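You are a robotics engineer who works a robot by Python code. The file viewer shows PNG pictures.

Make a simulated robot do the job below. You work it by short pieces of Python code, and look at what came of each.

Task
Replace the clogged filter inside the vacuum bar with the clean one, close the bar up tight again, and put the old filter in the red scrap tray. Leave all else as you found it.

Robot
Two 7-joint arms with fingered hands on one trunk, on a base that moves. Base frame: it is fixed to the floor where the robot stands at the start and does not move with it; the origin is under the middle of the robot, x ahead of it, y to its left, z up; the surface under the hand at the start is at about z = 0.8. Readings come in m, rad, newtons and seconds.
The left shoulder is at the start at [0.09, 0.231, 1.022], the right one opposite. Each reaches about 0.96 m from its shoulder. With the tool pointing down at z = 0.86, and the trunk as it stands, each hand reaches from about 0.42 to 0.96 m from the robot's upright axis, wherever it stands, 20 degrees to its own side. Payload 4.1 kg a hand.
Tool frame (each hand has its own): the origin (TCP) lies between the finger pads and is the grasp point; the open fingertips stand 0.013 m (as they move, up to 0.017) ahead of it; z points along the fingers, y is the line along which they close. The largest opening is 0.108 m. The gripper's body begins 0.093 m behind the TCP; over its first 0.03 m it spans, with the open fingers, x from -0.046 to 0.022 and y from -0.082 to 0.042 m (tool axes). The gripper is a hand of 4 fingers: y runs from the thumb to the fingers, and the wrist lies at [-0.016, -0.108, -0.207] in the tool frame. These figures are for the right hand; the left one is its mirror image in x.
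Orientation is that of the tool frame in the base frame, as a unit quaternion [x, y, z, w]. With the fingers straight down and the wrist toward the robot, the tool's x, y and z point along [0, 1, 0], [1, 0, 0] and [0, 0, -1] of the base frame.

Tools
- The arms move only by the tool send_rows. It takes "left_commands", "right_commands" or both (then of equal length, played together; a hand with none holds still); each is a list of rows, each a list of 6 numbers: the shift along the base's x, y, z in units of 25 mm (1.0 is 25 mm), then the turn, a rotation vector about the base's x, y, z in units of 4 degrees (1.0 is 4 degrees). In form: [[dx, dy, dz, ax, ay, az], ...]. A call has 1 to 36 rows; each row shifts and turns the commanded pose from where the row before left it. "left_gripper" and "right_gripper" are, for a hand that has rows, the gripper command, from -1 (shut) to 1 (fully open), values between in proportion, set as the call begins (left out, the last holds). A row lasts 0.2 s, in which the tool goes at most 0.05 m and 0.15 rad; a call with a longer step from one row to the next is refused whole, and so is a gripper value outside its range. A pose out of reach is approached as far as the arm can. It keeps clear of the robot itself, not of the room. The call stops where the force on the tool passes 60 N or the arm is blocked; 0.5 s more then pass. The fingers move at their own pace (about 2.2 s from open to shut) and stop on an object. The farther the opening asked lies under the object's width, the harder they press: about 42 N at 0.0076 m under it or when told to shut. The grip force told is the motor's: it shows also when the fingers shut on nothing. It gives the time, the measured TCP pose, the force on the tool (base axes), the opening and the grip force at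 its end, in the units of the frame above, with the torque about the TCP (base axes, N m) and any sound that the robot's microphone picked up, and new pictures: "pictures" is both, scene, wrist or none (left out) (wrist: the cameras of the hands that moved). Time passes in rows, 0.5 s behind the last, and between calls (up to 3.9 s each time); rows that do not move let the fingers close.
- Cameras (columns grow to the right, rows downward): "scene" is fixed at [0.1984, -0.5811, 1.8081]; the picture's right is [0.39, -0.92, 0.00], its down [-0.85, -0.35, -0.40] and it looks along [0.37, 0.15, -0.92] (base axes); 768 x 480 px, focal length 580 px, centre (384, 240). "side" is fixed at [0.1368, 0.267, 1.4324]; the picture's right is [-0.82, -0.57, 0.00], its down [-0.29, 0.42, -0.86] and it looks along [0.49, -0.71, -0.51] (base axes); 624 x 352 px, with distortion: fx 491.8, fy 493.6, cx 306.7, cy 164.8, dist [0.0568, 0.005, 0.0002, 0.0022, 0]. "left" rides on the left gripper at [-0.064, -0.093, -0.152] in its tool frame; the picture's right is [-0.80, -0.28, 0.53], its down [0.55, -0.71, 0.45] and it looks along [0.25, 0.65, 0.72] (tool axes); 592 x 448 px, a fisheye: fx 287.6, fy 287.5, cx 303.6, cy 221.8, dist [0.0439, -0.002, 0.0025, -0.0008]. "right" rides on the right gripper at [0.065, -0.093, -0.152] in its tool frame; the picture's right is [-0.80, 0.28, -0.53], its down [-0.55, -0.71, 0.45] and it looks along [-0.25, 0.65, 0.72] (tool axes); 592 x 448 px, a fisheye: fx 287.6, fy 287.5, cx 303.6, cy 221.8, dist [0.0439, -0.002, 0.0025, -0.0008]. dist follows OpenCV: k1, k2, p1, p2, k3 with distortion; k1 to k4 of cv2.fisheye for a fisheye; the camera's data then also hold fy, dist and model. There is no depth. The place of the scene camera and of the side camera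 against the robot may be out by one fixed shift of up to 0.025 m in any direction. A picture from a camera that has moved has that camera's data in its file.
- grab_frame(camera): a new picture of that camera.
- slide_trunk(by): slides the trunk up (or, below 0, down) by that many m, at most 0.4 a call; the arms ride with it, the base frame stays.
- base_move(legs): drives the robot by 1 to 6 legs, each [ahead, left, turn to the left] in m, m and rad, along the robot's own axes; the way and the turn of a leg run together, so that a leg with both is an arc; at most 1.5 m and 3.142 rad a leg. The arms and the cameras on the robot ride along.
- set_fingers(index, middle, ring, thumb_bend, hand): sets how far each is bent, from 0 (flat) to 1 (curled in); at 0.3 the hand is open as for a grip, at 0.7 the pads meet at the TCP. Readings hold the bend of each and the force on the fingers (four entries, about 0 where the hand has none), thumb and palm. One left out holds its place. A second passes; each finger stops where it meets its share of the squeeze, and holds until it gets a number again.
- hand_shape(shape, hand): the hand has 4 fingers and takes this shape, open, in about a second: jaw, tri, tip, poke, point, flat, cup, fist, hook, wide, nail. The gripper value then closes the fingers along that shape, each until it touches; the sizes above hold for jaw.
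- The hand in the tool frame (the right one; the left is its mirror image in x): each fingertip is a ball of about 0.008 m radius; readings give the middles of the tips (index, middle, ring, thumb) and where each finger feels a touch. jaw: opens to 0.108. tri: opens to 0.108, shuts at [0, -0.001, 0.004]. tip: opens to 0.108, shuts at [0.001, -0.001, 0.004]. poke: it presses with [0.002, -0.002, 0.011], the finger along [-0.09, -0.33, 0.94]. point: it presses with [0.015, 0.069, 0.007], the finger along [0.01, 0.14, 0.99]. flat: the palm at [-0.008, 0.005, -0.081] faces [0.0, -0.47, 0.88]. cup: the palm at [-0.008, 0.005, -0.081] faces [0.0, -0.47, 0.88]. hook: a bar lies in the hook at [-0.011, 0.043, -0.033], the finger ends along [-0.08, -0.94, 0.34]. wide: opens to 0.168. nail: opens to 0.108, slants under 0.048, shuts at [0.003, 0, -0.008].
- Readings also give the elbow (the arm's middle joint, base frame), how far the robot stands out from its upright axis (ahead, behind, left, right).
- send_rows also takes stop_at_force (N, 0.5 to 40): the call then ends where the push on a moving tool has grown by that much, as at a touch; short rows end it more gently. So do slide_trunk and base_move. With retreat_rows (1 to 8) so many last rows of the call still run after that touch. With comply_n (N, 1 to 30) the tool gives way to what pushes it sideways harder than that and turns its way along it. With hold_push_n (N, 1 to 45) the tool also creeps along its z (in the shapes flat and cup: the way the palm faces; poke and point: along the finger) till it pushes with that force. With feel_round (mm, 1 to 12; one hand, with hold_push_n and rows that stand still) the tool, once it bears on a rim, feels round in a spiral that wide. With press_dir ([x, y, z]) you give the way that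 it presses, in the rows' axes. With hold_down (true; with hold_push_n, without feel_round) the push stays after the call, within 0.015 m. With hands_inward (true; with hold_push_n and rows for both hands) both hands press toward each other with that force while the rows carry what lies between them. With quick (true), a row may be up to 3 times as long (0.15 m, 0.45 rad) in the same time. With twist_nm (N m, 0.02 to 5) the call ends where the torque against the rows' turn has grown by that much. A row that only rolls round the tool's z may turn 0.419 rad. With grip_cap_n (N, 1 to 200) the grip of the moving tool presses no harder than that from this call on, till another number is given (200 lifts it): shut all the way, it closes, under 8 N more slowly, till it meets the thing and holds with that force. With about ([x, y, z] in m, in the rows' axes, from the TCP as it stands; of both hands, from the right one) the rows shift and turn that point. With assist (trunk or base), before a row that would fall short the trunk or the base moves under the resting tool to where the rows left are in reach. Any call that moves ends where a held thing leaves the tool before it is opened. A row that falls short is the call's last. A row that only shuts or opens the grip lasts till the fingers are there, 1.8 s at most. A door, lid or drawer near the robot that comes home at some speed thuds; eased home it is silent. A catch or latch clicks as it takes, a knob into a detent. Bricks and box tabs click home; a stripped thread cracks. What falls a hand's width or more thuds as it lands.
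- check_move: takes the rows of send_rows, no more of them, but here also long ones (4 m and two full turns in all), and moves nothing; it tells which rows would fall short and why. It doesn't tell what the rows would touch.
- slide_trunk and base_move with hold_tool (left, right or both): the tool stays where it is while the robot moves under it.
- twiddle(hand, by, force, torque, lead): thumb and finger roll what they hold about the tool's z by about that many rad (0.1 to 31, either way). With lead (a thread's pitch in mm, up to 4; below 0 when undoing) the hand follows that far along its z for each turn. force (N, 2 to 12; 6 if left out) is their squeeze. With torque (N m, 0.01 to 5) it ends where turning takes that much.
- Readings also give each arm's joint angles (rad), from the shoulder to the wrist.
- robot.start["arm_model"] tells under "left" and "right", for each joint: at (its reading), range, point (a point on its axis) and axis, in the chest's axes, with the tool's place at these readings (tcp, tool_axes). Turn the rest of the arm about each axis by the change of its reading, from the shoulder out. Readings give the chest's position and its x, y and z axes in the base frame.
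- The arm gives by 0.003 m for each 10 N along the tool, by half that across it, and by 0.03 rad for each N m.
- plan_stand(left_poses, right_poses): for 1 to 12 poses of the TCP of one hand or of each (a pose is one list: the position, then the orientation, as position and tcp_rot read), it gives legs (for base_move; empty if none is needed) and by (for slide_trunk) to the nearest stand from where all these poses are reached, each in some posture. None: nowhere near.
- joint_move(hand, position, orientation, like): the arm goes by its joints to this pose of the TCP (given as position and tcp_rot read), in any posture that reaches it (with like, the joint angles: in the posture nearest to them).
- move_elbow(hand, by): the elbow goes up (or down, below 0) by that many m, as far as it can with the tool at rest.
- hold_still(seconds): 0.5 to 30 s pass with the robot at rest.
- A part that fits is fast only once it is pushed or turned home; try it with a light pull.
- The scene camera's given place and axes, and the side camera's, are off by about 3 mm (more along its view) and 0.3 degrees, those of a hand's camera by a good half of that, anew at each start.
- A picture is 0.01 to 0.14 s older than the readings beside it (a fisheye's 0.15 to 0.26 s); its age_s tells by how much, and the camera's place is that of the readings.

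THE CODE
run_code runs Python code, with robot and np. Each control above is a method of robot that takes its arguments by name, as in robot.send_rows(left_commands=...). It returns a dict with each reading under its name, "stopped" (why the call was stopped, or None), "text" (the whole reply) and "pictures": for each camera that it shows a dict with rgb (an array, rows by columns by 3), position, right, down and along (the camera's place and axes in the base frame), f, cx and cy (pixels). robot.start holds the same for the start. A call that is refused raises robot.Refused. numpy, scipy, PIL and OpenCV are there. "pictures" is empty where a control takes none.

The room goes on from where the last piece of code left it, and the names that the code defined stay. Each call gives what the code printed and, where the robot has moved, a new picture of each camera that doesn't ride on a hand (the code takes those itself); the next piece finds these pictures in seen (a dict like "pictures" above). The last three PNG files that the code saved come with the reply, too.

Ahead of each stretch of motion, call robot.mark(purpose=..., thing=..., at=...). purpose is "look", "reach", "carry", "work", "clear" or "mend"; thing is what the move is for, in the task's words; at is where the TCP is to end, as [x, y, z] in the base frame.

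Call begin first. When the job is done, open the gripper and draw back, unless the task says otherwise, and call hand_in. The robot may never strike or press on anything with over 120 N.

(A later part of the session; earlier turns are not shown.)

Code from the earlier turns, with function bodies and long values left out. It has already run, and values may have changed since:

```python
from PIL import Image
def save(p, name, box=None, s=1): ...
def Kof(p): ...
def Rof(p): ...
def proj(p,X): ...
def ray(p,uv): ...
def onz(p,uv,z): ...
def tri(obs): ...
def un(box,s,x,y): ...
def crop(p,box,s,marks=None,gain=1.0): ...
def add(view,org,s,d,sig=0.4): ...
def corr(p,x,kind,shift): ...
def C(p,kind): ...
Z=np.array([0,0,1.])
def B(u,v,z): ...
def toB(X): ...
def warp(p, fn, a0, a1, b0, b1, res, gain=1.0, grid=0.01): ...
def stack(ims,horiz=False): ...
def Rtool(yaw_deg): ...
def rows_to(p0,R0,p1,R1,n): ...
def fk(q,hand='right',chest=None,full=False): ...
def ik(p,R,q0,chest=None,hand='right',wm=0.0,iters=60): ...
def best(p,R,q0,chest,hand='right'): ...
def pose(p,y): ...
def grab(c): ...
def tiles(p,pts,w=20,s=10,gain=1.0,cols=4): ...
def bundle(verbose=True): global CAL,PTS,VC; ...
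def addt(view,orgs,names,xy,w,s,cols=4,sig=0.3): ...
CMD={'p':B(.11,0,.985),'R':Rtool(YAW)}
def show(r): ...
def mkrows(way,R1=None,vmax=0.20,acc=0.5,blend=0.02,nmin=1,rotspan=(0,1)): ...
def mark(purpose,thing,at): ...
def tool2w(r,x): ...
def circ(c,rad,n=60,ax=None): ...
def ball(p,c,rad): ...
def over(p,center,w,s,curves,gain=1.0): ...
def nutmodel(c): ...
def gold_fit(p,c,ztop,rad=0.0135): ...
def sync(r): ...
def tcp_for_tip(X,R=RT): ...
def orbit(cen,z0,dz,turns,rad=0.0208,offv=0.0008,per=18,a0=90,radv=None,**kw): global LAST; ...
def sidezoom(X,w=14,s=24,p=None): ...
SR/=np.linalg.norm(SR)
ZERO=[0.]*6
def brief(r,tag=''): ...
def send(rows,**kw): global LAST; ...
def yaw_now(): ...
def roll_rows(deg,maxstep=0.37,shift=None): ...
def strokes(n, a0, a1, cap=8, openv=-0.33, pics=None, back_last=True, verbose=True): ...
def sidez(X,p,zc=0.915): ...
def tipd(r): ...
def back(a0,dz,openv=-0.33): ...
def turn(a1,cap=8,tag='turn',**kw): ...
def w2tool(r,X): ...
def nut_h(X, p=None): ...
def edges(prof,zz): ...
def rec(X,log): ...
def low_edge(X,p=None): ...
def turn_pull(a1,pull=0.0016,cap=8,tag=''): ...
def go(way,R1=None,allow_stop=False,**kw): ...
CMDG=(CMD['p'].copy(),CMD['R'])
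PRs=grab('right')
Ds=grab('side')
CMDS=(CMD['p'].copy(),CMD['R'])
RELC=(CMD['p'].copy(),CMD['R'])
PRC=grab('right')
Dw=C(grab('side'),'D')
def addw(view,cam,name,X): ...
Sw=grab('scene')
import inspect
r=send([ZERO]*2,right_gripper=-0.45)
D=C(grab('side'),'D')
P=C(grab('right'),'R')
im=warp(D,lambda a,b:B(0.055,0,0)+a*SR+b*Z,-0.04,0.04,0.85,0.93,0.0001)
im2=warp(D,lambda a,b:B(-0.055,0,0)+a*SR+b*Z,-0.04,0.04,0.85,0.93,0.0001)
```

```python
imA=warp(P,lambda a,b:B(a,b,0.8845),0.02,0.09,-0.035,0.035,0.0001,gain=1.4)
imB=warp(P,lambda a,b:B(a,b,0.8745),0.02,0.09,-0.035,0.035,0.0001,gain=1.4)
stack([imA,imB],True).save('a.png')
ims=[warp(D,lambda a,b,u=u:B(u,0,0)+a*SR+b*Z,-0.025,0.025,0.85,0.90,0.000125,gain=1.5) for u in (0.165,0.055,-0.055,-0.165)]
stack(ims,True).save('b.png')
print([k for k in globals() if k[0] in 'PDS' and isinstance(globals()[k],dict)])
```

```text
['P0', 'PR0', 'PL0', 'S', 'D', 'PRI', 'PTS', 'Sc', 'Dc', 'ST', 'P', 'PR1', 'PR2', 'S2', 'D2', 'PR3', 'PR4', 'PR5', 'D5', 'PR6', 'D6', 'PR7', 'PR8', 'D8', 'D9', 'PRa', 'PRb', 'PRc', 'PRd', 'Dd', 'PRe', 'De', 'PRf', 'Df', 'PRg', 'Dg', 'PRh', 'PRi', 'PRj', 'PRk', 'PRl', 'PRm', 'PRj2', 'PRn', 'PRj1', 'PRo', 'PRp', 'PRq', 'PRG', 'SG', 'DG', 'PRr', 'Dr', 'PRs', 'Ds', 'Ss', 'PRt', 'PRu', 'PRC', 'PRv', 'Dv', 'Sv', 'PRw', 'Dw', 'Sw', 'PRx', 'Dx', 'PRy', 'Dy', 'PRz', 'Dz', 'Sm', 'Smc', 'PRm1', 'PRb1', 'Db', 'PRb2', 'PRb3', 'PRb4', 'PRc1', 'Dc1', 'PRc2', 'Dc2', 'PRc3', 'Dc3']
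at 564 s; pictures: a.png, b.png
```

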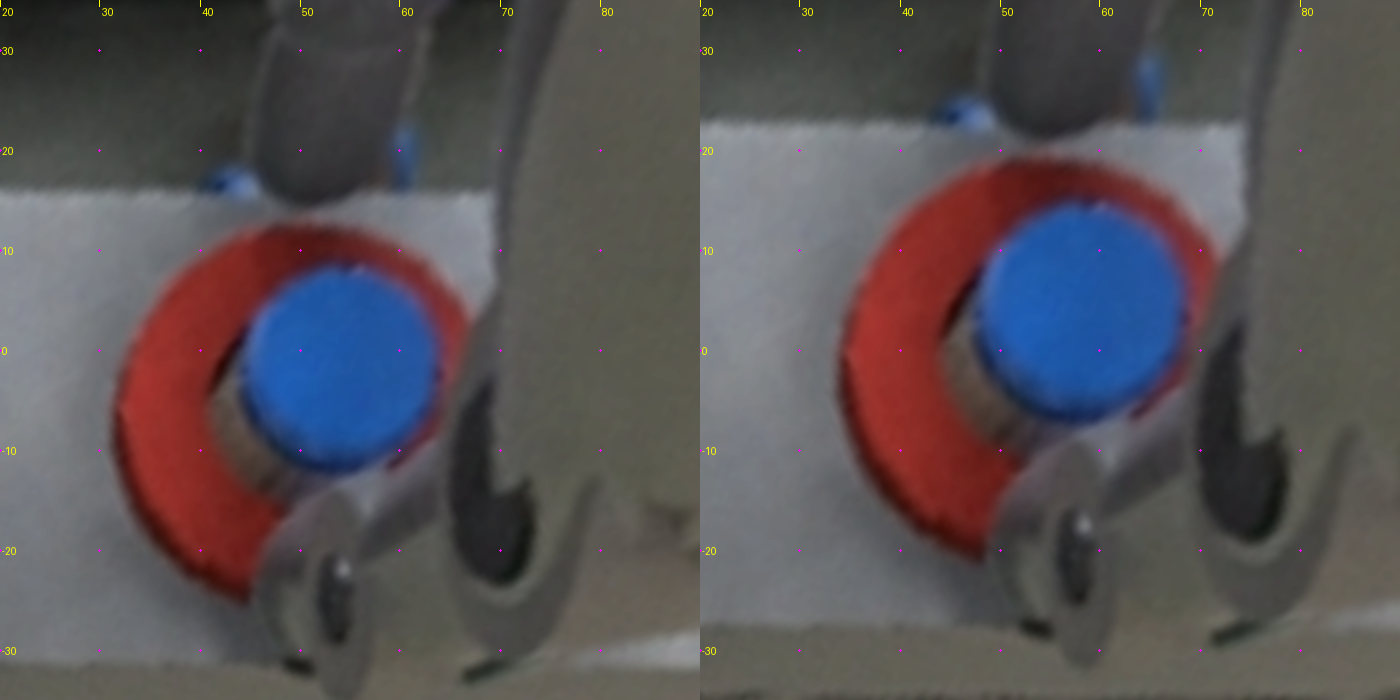

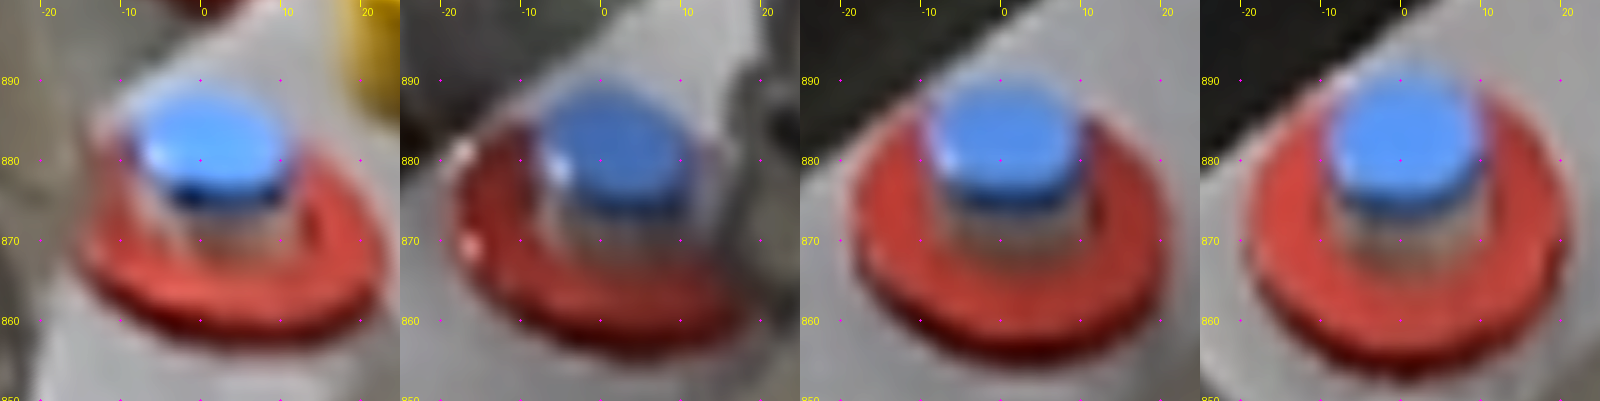

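```python
print('RELC',RELC if not isinstance(RELC,dict) else {k:(toB(v) if k=='p' else v) for k,v in RELC.items() if k in('p',)})
print('CMDG',toB(CMDG['p']),'CMDS',toB(CMDS['p']))
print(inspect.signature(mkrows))
mark('clear','clean filter',B(0.035,0.05,0.955))
r=go([B(0.0561,0.0012,0.93),B(0.035,0.05,0.955)],vmax=0.2,grip=-0.35)
brief(r,'up')
Dn=C(grab('side'),'D'); Sn=C(grab('scene'),'S'); Pn=C(grab('right'),'R')
ims=[warp(Dn,lambda a,b,u=u:B(u,0,0)+a*SR+b*Z,-0.025,0.025,0.85,0.90,0.000125,gain=1.2) for u in (0.165,0.055,-0.055,-0.165)]
stack(ims,True).save('b.png')
Image.fromarray(Pn['rgb']).resize((1184,896),Image.BICUBIC).save('a.png')
```

```text
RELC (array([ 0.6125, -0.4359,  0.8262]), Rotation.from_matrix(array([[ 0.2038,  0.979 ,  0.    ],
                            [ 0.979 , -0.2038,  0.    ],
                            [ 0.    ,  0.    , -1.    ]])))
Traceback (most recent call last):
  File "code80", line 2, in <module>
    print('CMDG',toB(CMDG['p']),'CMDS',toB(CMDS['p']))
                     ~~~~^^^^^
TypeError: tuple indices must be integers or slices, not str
at 564 s; pictures: none, as the robot has not moved
```

```python
print('RELC',toB(RELC[0]),'CMDG',toB(CMDG[0]),'CMDS',toB(CMDS[0]))
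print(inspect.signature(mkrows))
mark('clear','clean filter',B(0.035,0.05,0.955))
r=go([B(0.0561,0.0012,0.935),B(0.035,0.05,0.955)],vmax=0.2)
brief(r,'up')
Dn=C(grab('side'),'D'); Sn=C(grab('scene'),'S'); Pn=C(grab('right'),'R')
ims=[warp(Dn,lambda a,b,u=u:B(u,0,0)+a*SR+b*Z,-0.025,0.025,0.85,0.90,0.000125,gain=1.2) for u in (0.165,0.055,-0.055,-0.165)]
stack(ims,True).save('b.png')
Image.fromarray(Pn['rgb']).resize((1184,896),Image.BICUBIC).save('a.png')
```

```text
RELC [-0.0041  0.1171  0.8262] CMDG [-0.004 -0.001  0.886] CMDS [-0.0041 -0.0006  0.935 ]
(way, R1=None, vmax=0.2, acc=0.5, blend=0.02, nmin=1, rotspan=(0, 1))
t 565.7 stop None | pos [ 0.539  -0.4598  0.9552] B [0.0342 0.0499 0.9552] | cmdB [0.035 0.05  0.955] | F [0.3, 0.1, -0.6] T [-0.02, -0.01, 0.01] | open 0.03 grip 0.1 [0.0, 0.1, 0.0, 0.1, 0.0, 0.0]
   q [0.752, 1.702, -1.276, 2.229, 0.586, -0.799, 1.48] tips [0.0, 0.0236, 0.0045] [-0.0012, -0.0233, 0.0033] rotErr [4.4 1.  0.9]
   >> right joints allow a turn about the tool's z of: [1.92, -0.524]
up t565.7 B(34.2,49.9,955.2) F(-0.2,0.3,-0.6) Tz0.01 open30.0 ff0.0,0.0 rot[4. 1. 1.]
at 566 s; pictures: scene, side, b.png, a.png
```

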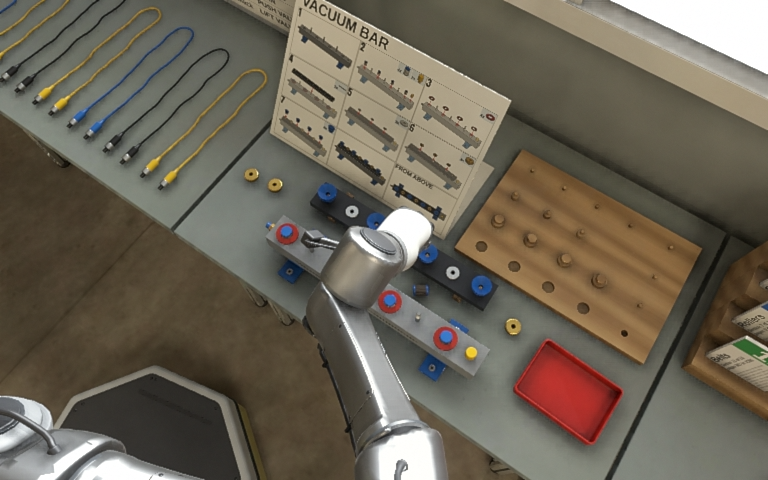

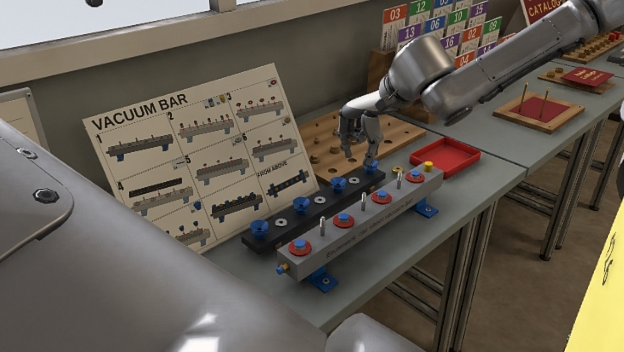

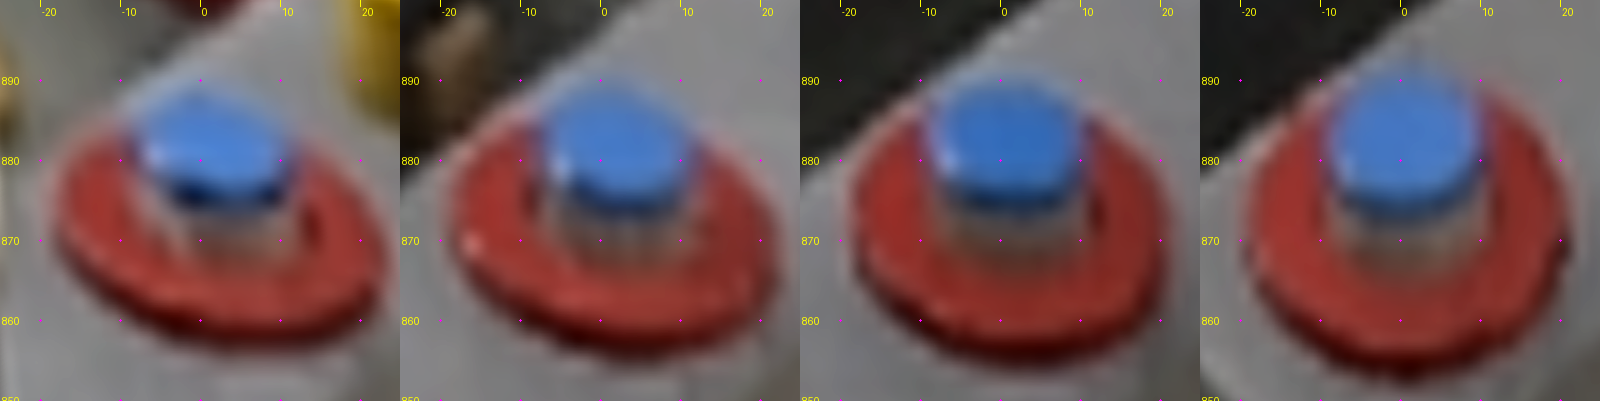

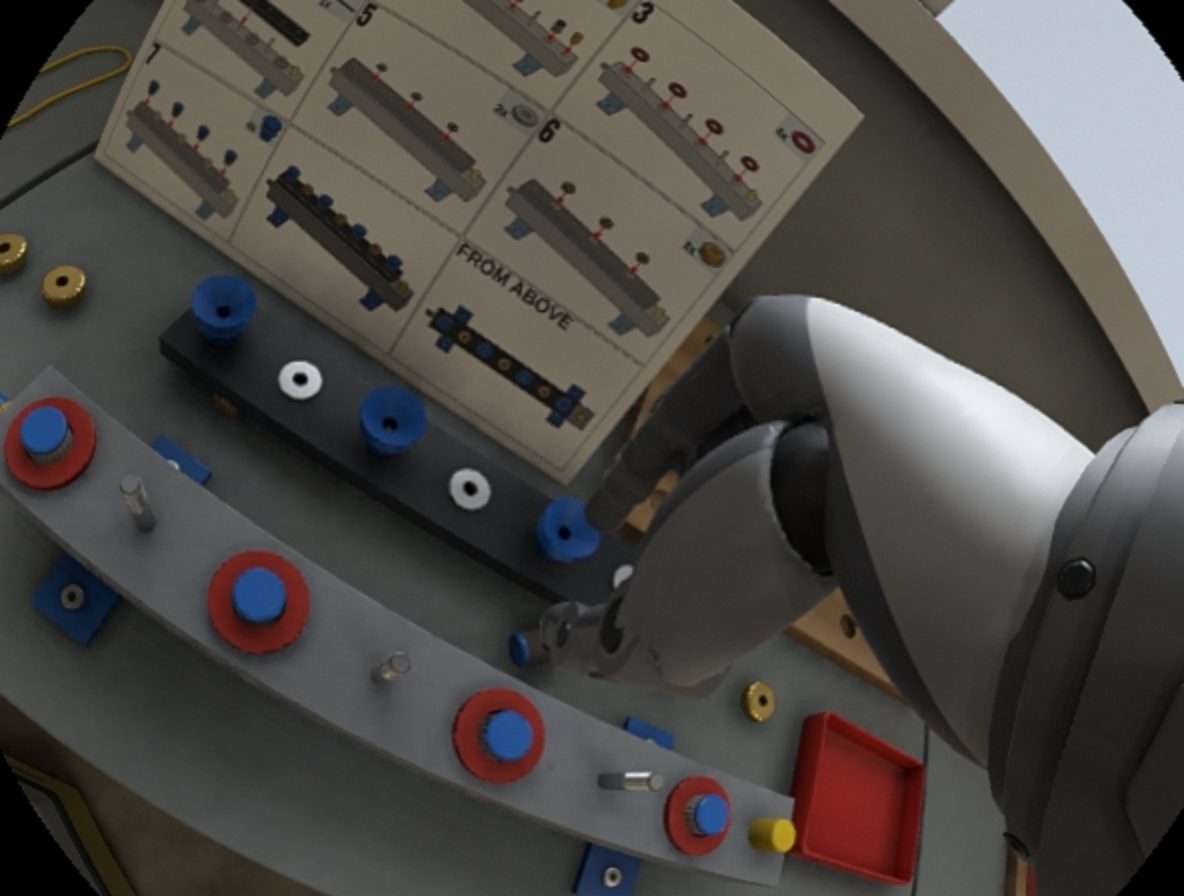

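```python
ims=[]
for p in (Pn,Sn):
    row=[warp(p,lambda a,b:B(a,b,0.8315),u-0.02,u+0.02,0.097,0.137,0.0001,gain=1.0,grid=0.005) for u in (-0.11,0,0.11)]
    ims.append(stack(row,True))
stack(ims,False).save('a.png')
ims=[warp(p,lambda a,b:B(a,b,0.8315),-0.21,0.21,0.07,0.17,0.0003,gain=1.8) for p in (Sn,Sw,Dn,Dw)]
stack(ims,False).save('b.png')
```

```text
at 566 s; pictures: a.png, b.png
```

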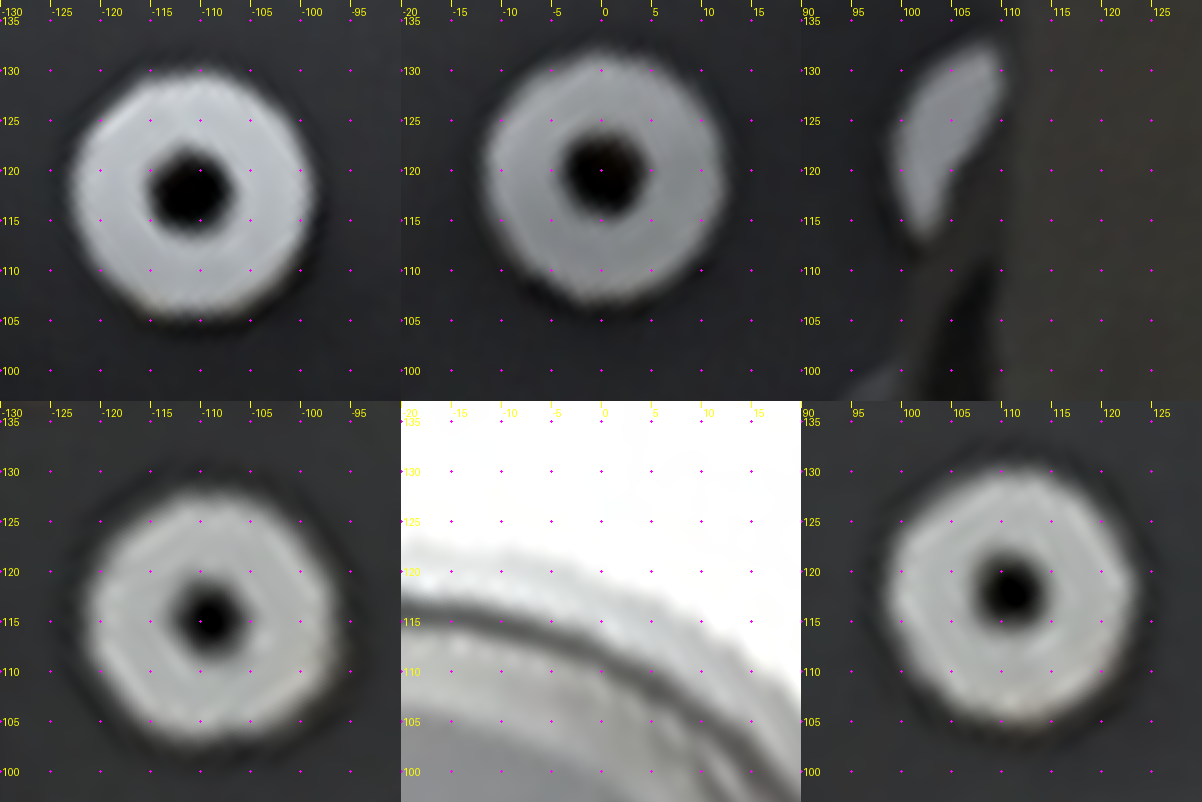

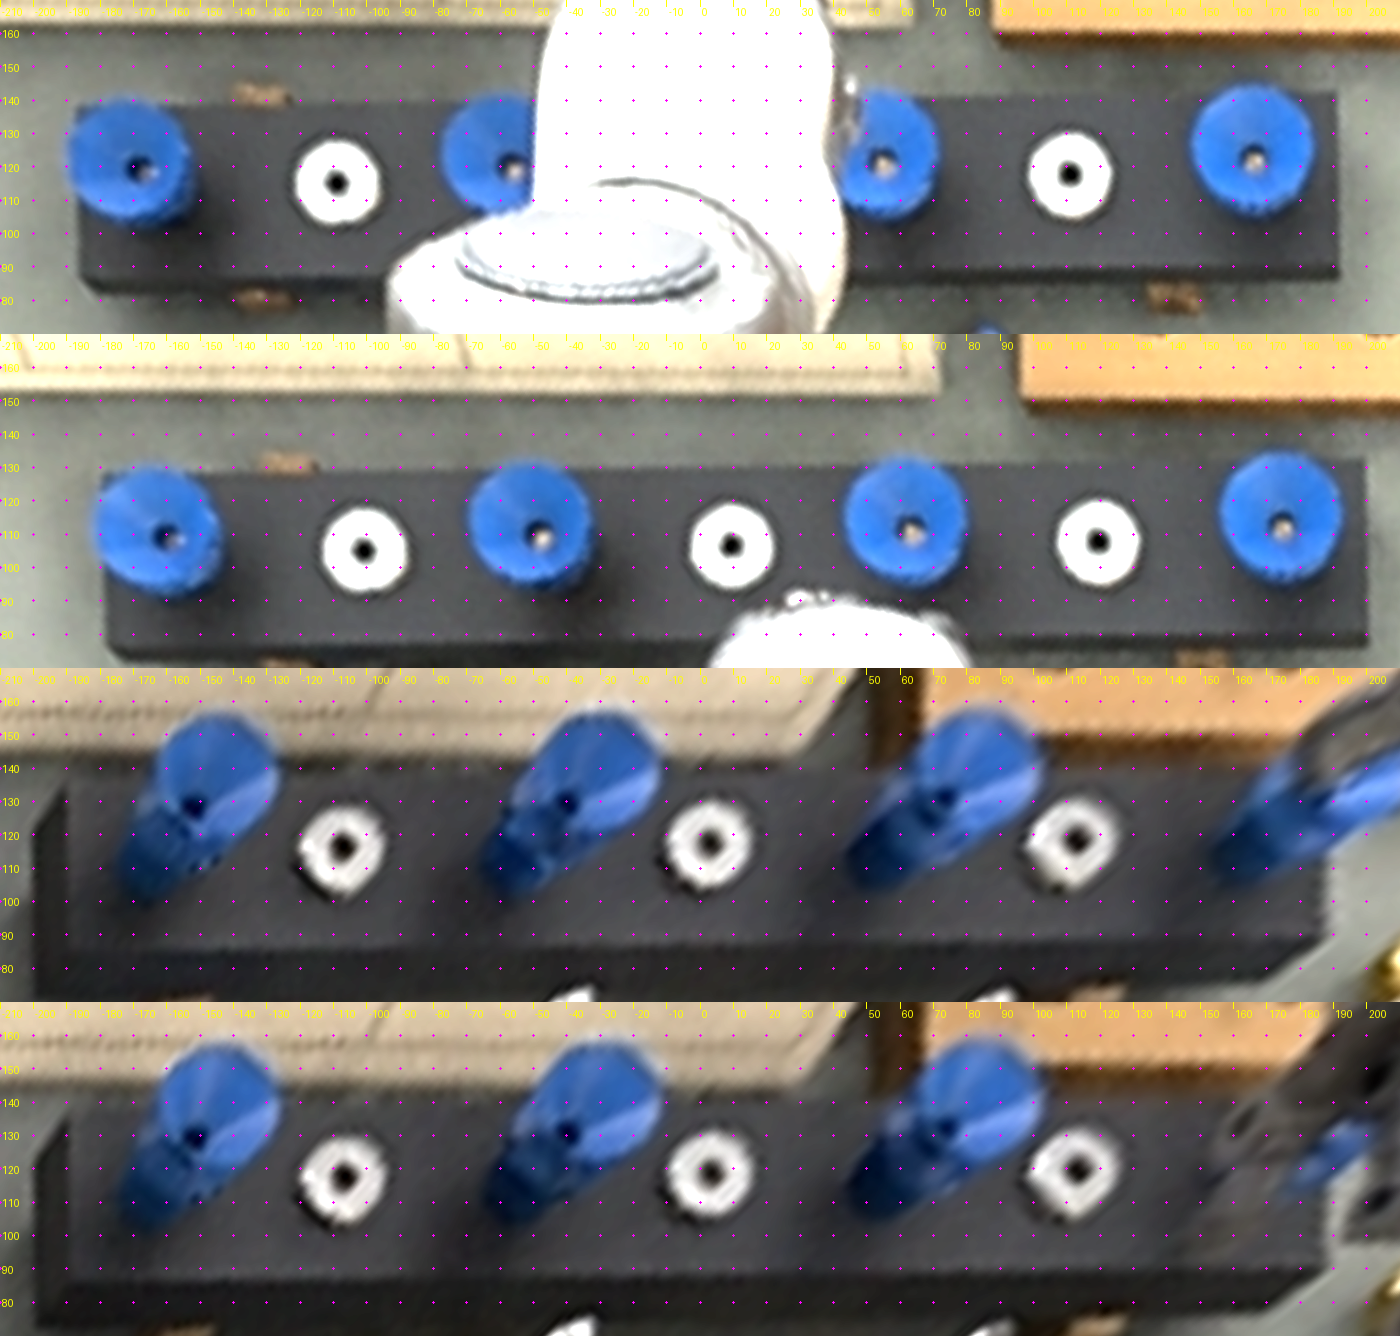

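```python
RC=RELC[1]
mark('reach','cover',B(-0.004,0.117,0.827))
r=robot.hand_shape(shape='jaw',hand='right'); brief(r,'jaw')
r=go([B(-0.004,0.112,0.93),B(-0.004,0.1165,0.868)],R1=RC,grip=0.33,vmax=0.11,right_gripper=None) if False else go([B(-0.004,0.110,0.935),B(-0.004,0.1165,0.868)],R1=RC,grip=0.33,vmax=0.12)
Pn2=C(grab('right'),'R')
Image.fromarray(Pn2['rgb']).resize((1184,896),Image.BICUBIC).save('a.png')
```

```text
jaw t566.6 B(34.3,50.0,954.7) F(-0.3,-0.3,0.0) Tz0.00 open102.4 ff0.0,0.1 rot[ 4. -2.  1.] 
t 568.8 stop None | pos [ 0.6108 -0.4357  0.8682] B [-0.0039  0.1154  0.8682] | cmdB [-0.004   0.1165  0.868 ] | F [0.0, 0.2, -0.4] T [0.0, 0.04, 0.0] | open 0.0713 grip 0.1 [0.1, 0.0, 0.1, 0.0, 0.0, 0.0]
   q [0.766, 1.4, -1.318, 1.953, 0.506, -0.82, 1.477] tips [0.0091, 0.0444, 0.0037] [-0.0047, -0.0437, 0.0028] rotErr [4.4 1.  2.7]
   >> right joints allow a turn about the tool's z of: [2.094, -0.698]
at 569 s; pictures: scene, side, a.png
```

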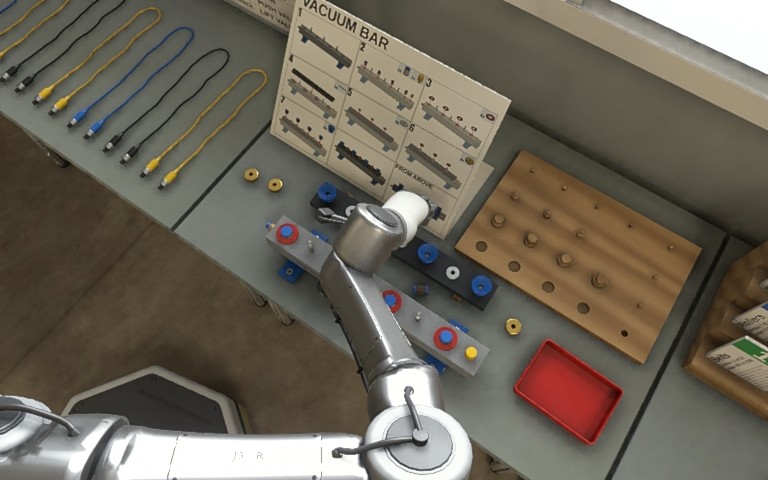

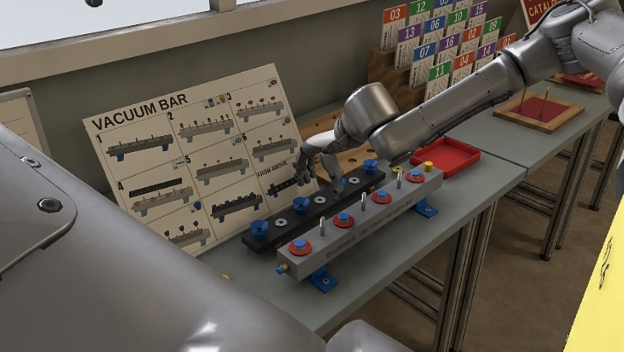

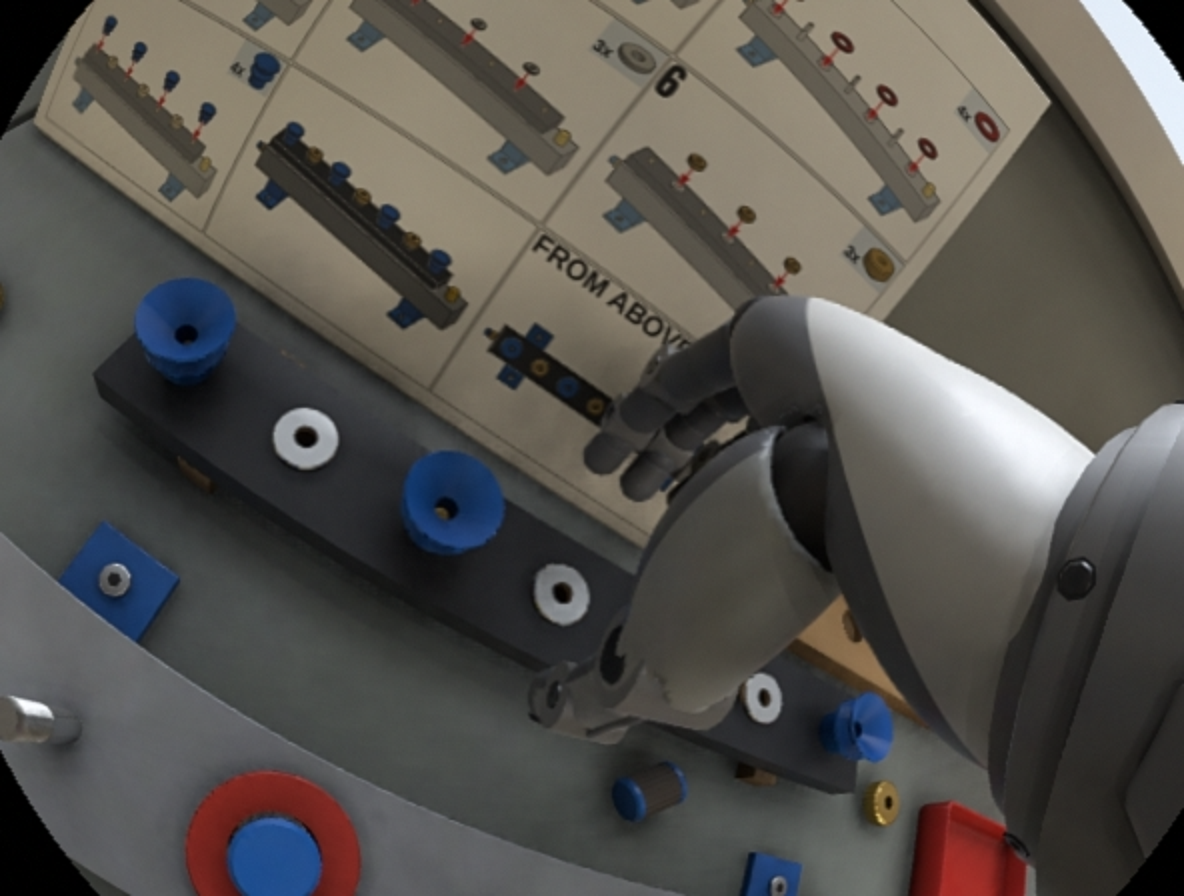

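```python
row=[warp(Pn2,lambda a,b:B(a,b,0.8315),u-0.02,u+0.02,0.097,0.137,0.0001,gain=1.0,grid=0.005) for u in (-0.11,0,0.11)]
stack(row,True).save('b.png')
r=go([B(-0.004,0.1171,0.8265)],R1=RC,vmax=0.08,stop_at_force=6)
Pn3=C(grab('right'),'R')
stack([crop(Pn3,(150,180,450,400),3,gain=1.5),crop(PRC,(150,180,450,400),3,gain=1.5)],True).save('a.png')
```

```text
t 571.0 stop None | pos [ 0.612  -0.4346  0.826 ] B [-0.0052  0.1163  0.826 ] | cmdB [-0.004   0.1171  0.8265] | F [-0.3, 0.1, 0.7] T [0.02, -0.02, 0.01] | open 0.0713 grip 0.1 [0.0, 0.0, 0.0, 0.1, 0.1, 0.0]
   q [0.7, 1.333, -1.311, 1.874, 0.428, -0.785, 1.503] tips [0.0091, 0.0444, 0.0037] [-0.0047, -0.0437, 0.0028] rotErr [4.4 1.  2.7]
   >> right joints allow a turn about the tool's z of: [2.094, -0.698]
at 571 s; pictures: scene, side, b.png, a.png
```

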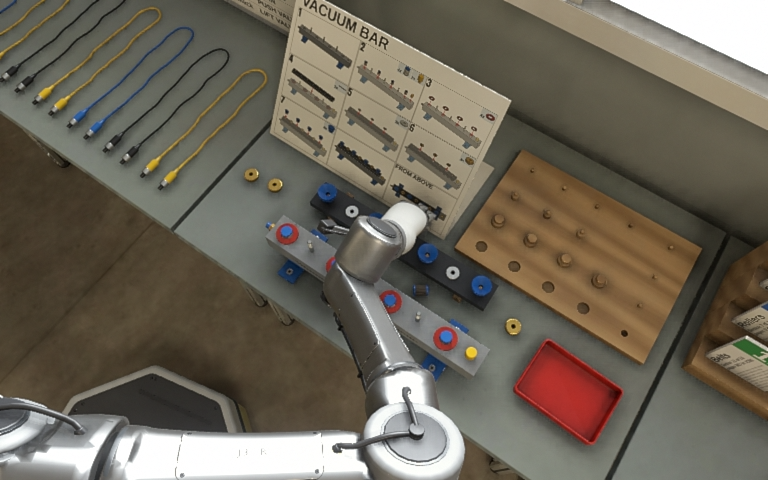

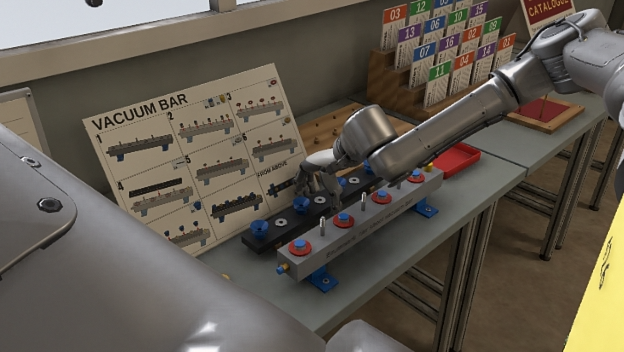

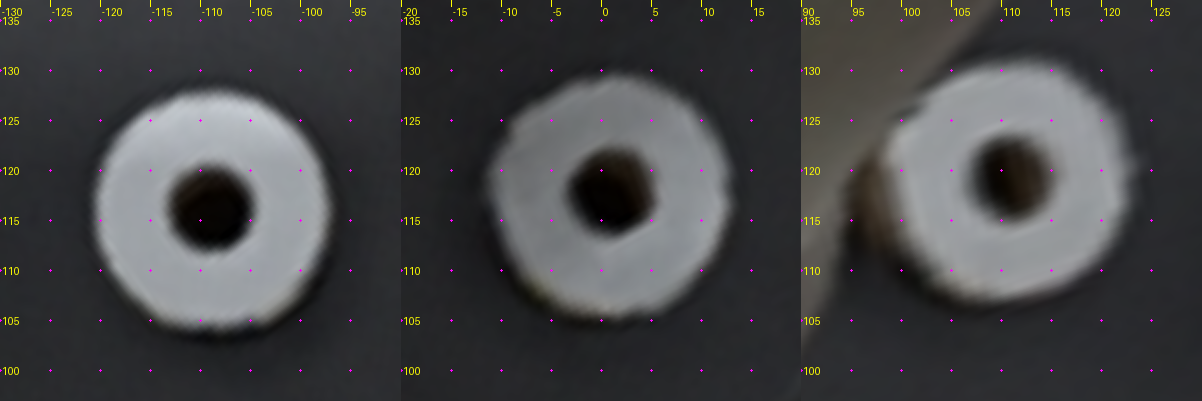

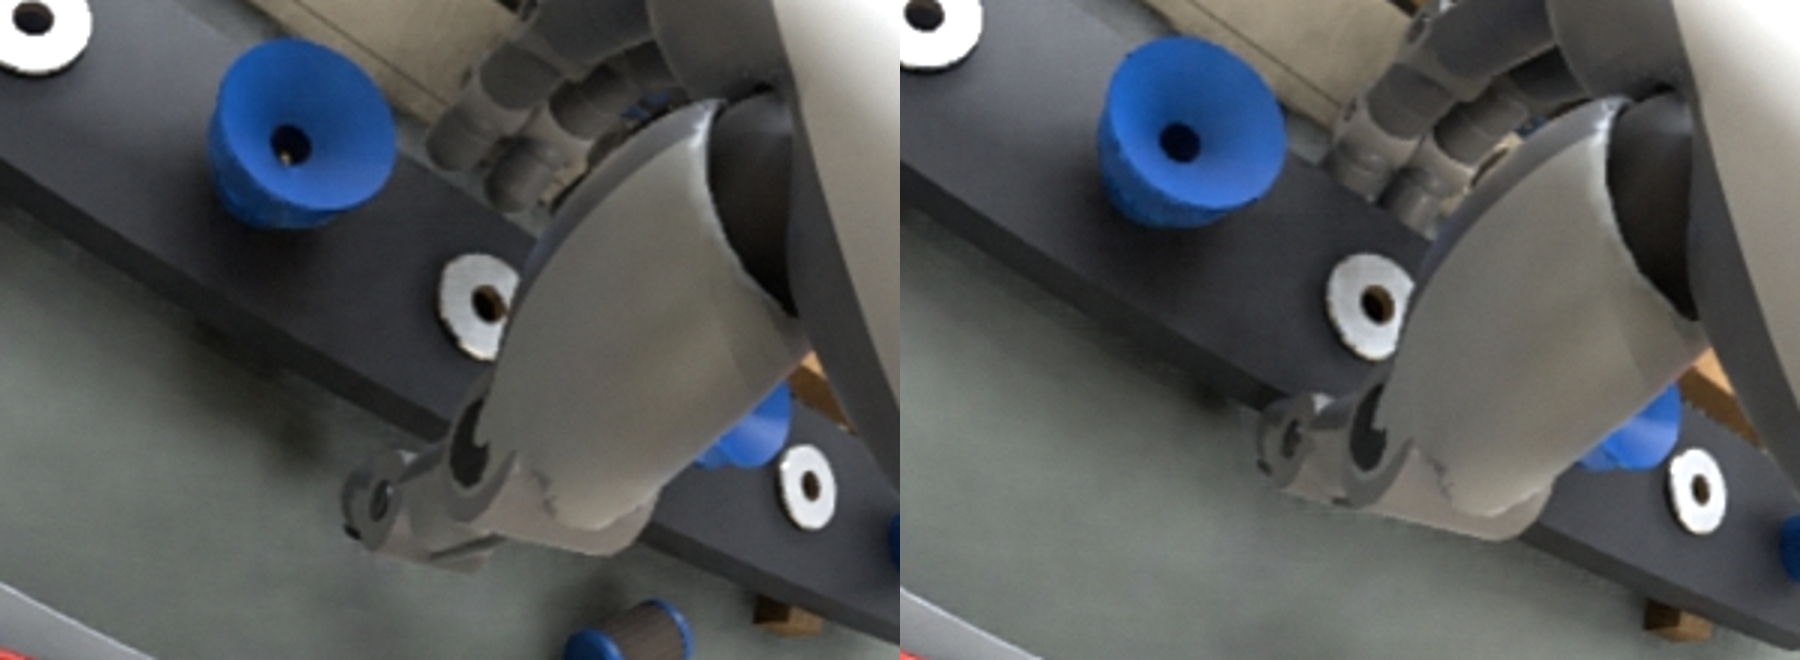

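```python
mark('reach','cover',B(-0.003,0.1175,0.8265))
r=go([B(-0.003,0.1175,0.8265)],R1=RC,vmax=0.05,grip=-1,grip_cap_n=30,tail=5)
brief(r,'grip')
Pn4=C(grab('right'),'R')
stack([crop(Pn4,(150,180,450,400),3,gain=1.5),crop(PRC,(150,180,450,400),3,gain=1.5)],True).save('a.png')
```

```text
t 572.6 stop None | pos [ 0.6112 -0.4368  0.8266] B [-0.0029  0.116   0.8266] | cmdB [-0.003   0.1175  0.8265] | F [0.3, -0.1, -0.4] T [0.0, 0.05, 0.14] | open 0.0452 grip 30.0 [14.3, 7.8, 4.4, 0.0, 26.2, 0.1]
   q [0.7, 1.333, -1.311, 1.873, 0.428, -0.782, 1.499] tips [0.0084, 0.0305, 0.0042] [-0.0029, -0.0308, 0.0027] rotErr [4.4 1.  2.7]
   >> right_mean force: [0.35, -0.11, 0.1]
   >> right_touch: [[0.0076, 0.0258, 0.0041], [-0.0104, 0.0262, 0.004], [-0.0279, 0.0259, 0.0], [-0.0025, -0.026, 0.0025]]
   >> right joints allow a turn about the tool's z of: [2.094, -0.698]
grip t572.6 B(-2.9,116.0,826.6) F(0.0,0.3,-0.4) Tz0.14 open45.2 ff14.3,26.2 rot[4. 1. 3.]
at 573 s; pictures: scene, side, a.png
```

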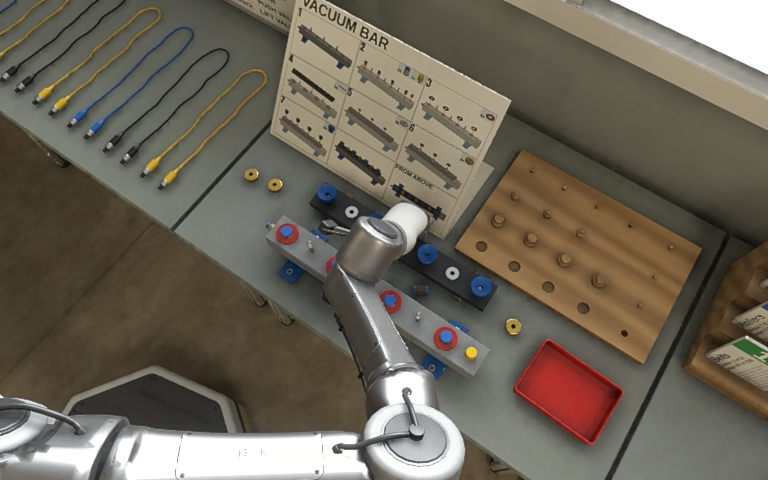

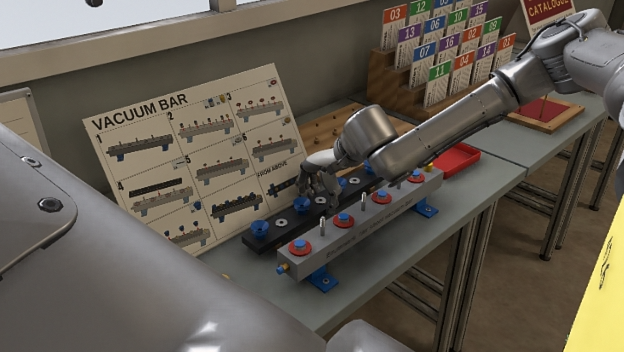

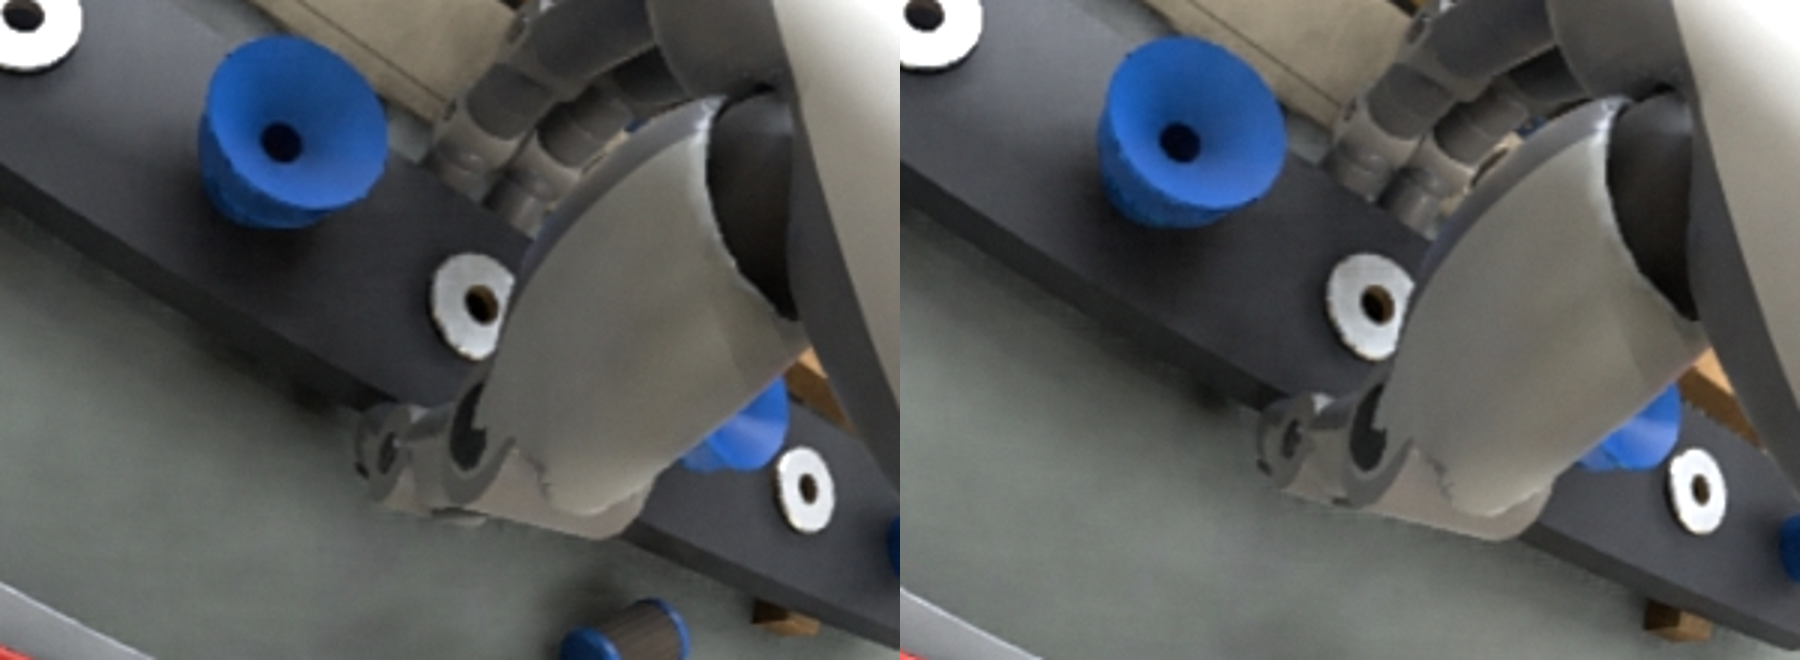

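```python
mark('carry','cover',B(-0.0041,-0.0006,0.886))
r=go([B(-0.003,0.1175,0.90),B(-0.0035,0.07,0.936),B(-0.0041,-0.0006,0.935)],R1=CMDS[1],vmax=0.11,acc=0.25,blend=0.03,tail=2)
brief(r,'above')
Pn5=C(grab('right'),'R'); Dn5=C(grab('side'),'D'); Sn5=C(grab('scene'),'S')
stack([crop(Pn5,(20,120,480,420),2,gain=1.5),crop(PRs,(20,120,480,420),2,gain=1.5)],True).save('a.png')
stack([crop(Dn5,(250,120,450,300),4,gain=1.5),crop(Ds,(250,120,450,300),4,gain=1.5)],True).save('b.png')
```

```text
t 576.3 stop None | pos [ 0.4982 -0.4118  0.9348] B [-0.0046  0.0003  0.9348] | cmdB [-0.0041 -0.0006  0.935 ] | F [0.6, 0.2, -4.8] T [0.02, 0.02, 0.01] | open 0.0407 grip 29.9 [14.9, 8.9, 4.6, 0.1, 28.5, 0.0]
   q [0.7, 1.681, -1.312, 2.379, 0.403, -0.92, 1.651] tips [0.009, 0.031, 0.0035] [-0.0033, -0.0315, 0.0028] rotErr [ 4.1 -1.8  2.7]
   >> right_mean force: [0.0, -0.08, -4.67]
   >> right_touch: [[0.0096, 0.025, 0.0047], [-0.0099, 0.0257, 0.0048], [-0.0274, 0.0259, 0.0002], [-0.0019, -0.0264, 0.0028]]
   >> right joints allow a turn about the tool's z of: [1.571, -0.698]
above t576.3 B(-4.6,0.3,934.8) F(-0.3,0.5,-4.8) Tz0.01 open40.7 ff14.9,28.5 rot[ 4. -2.  3.]
at 576 s; pictures: scene, side, a.png, b.png
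```

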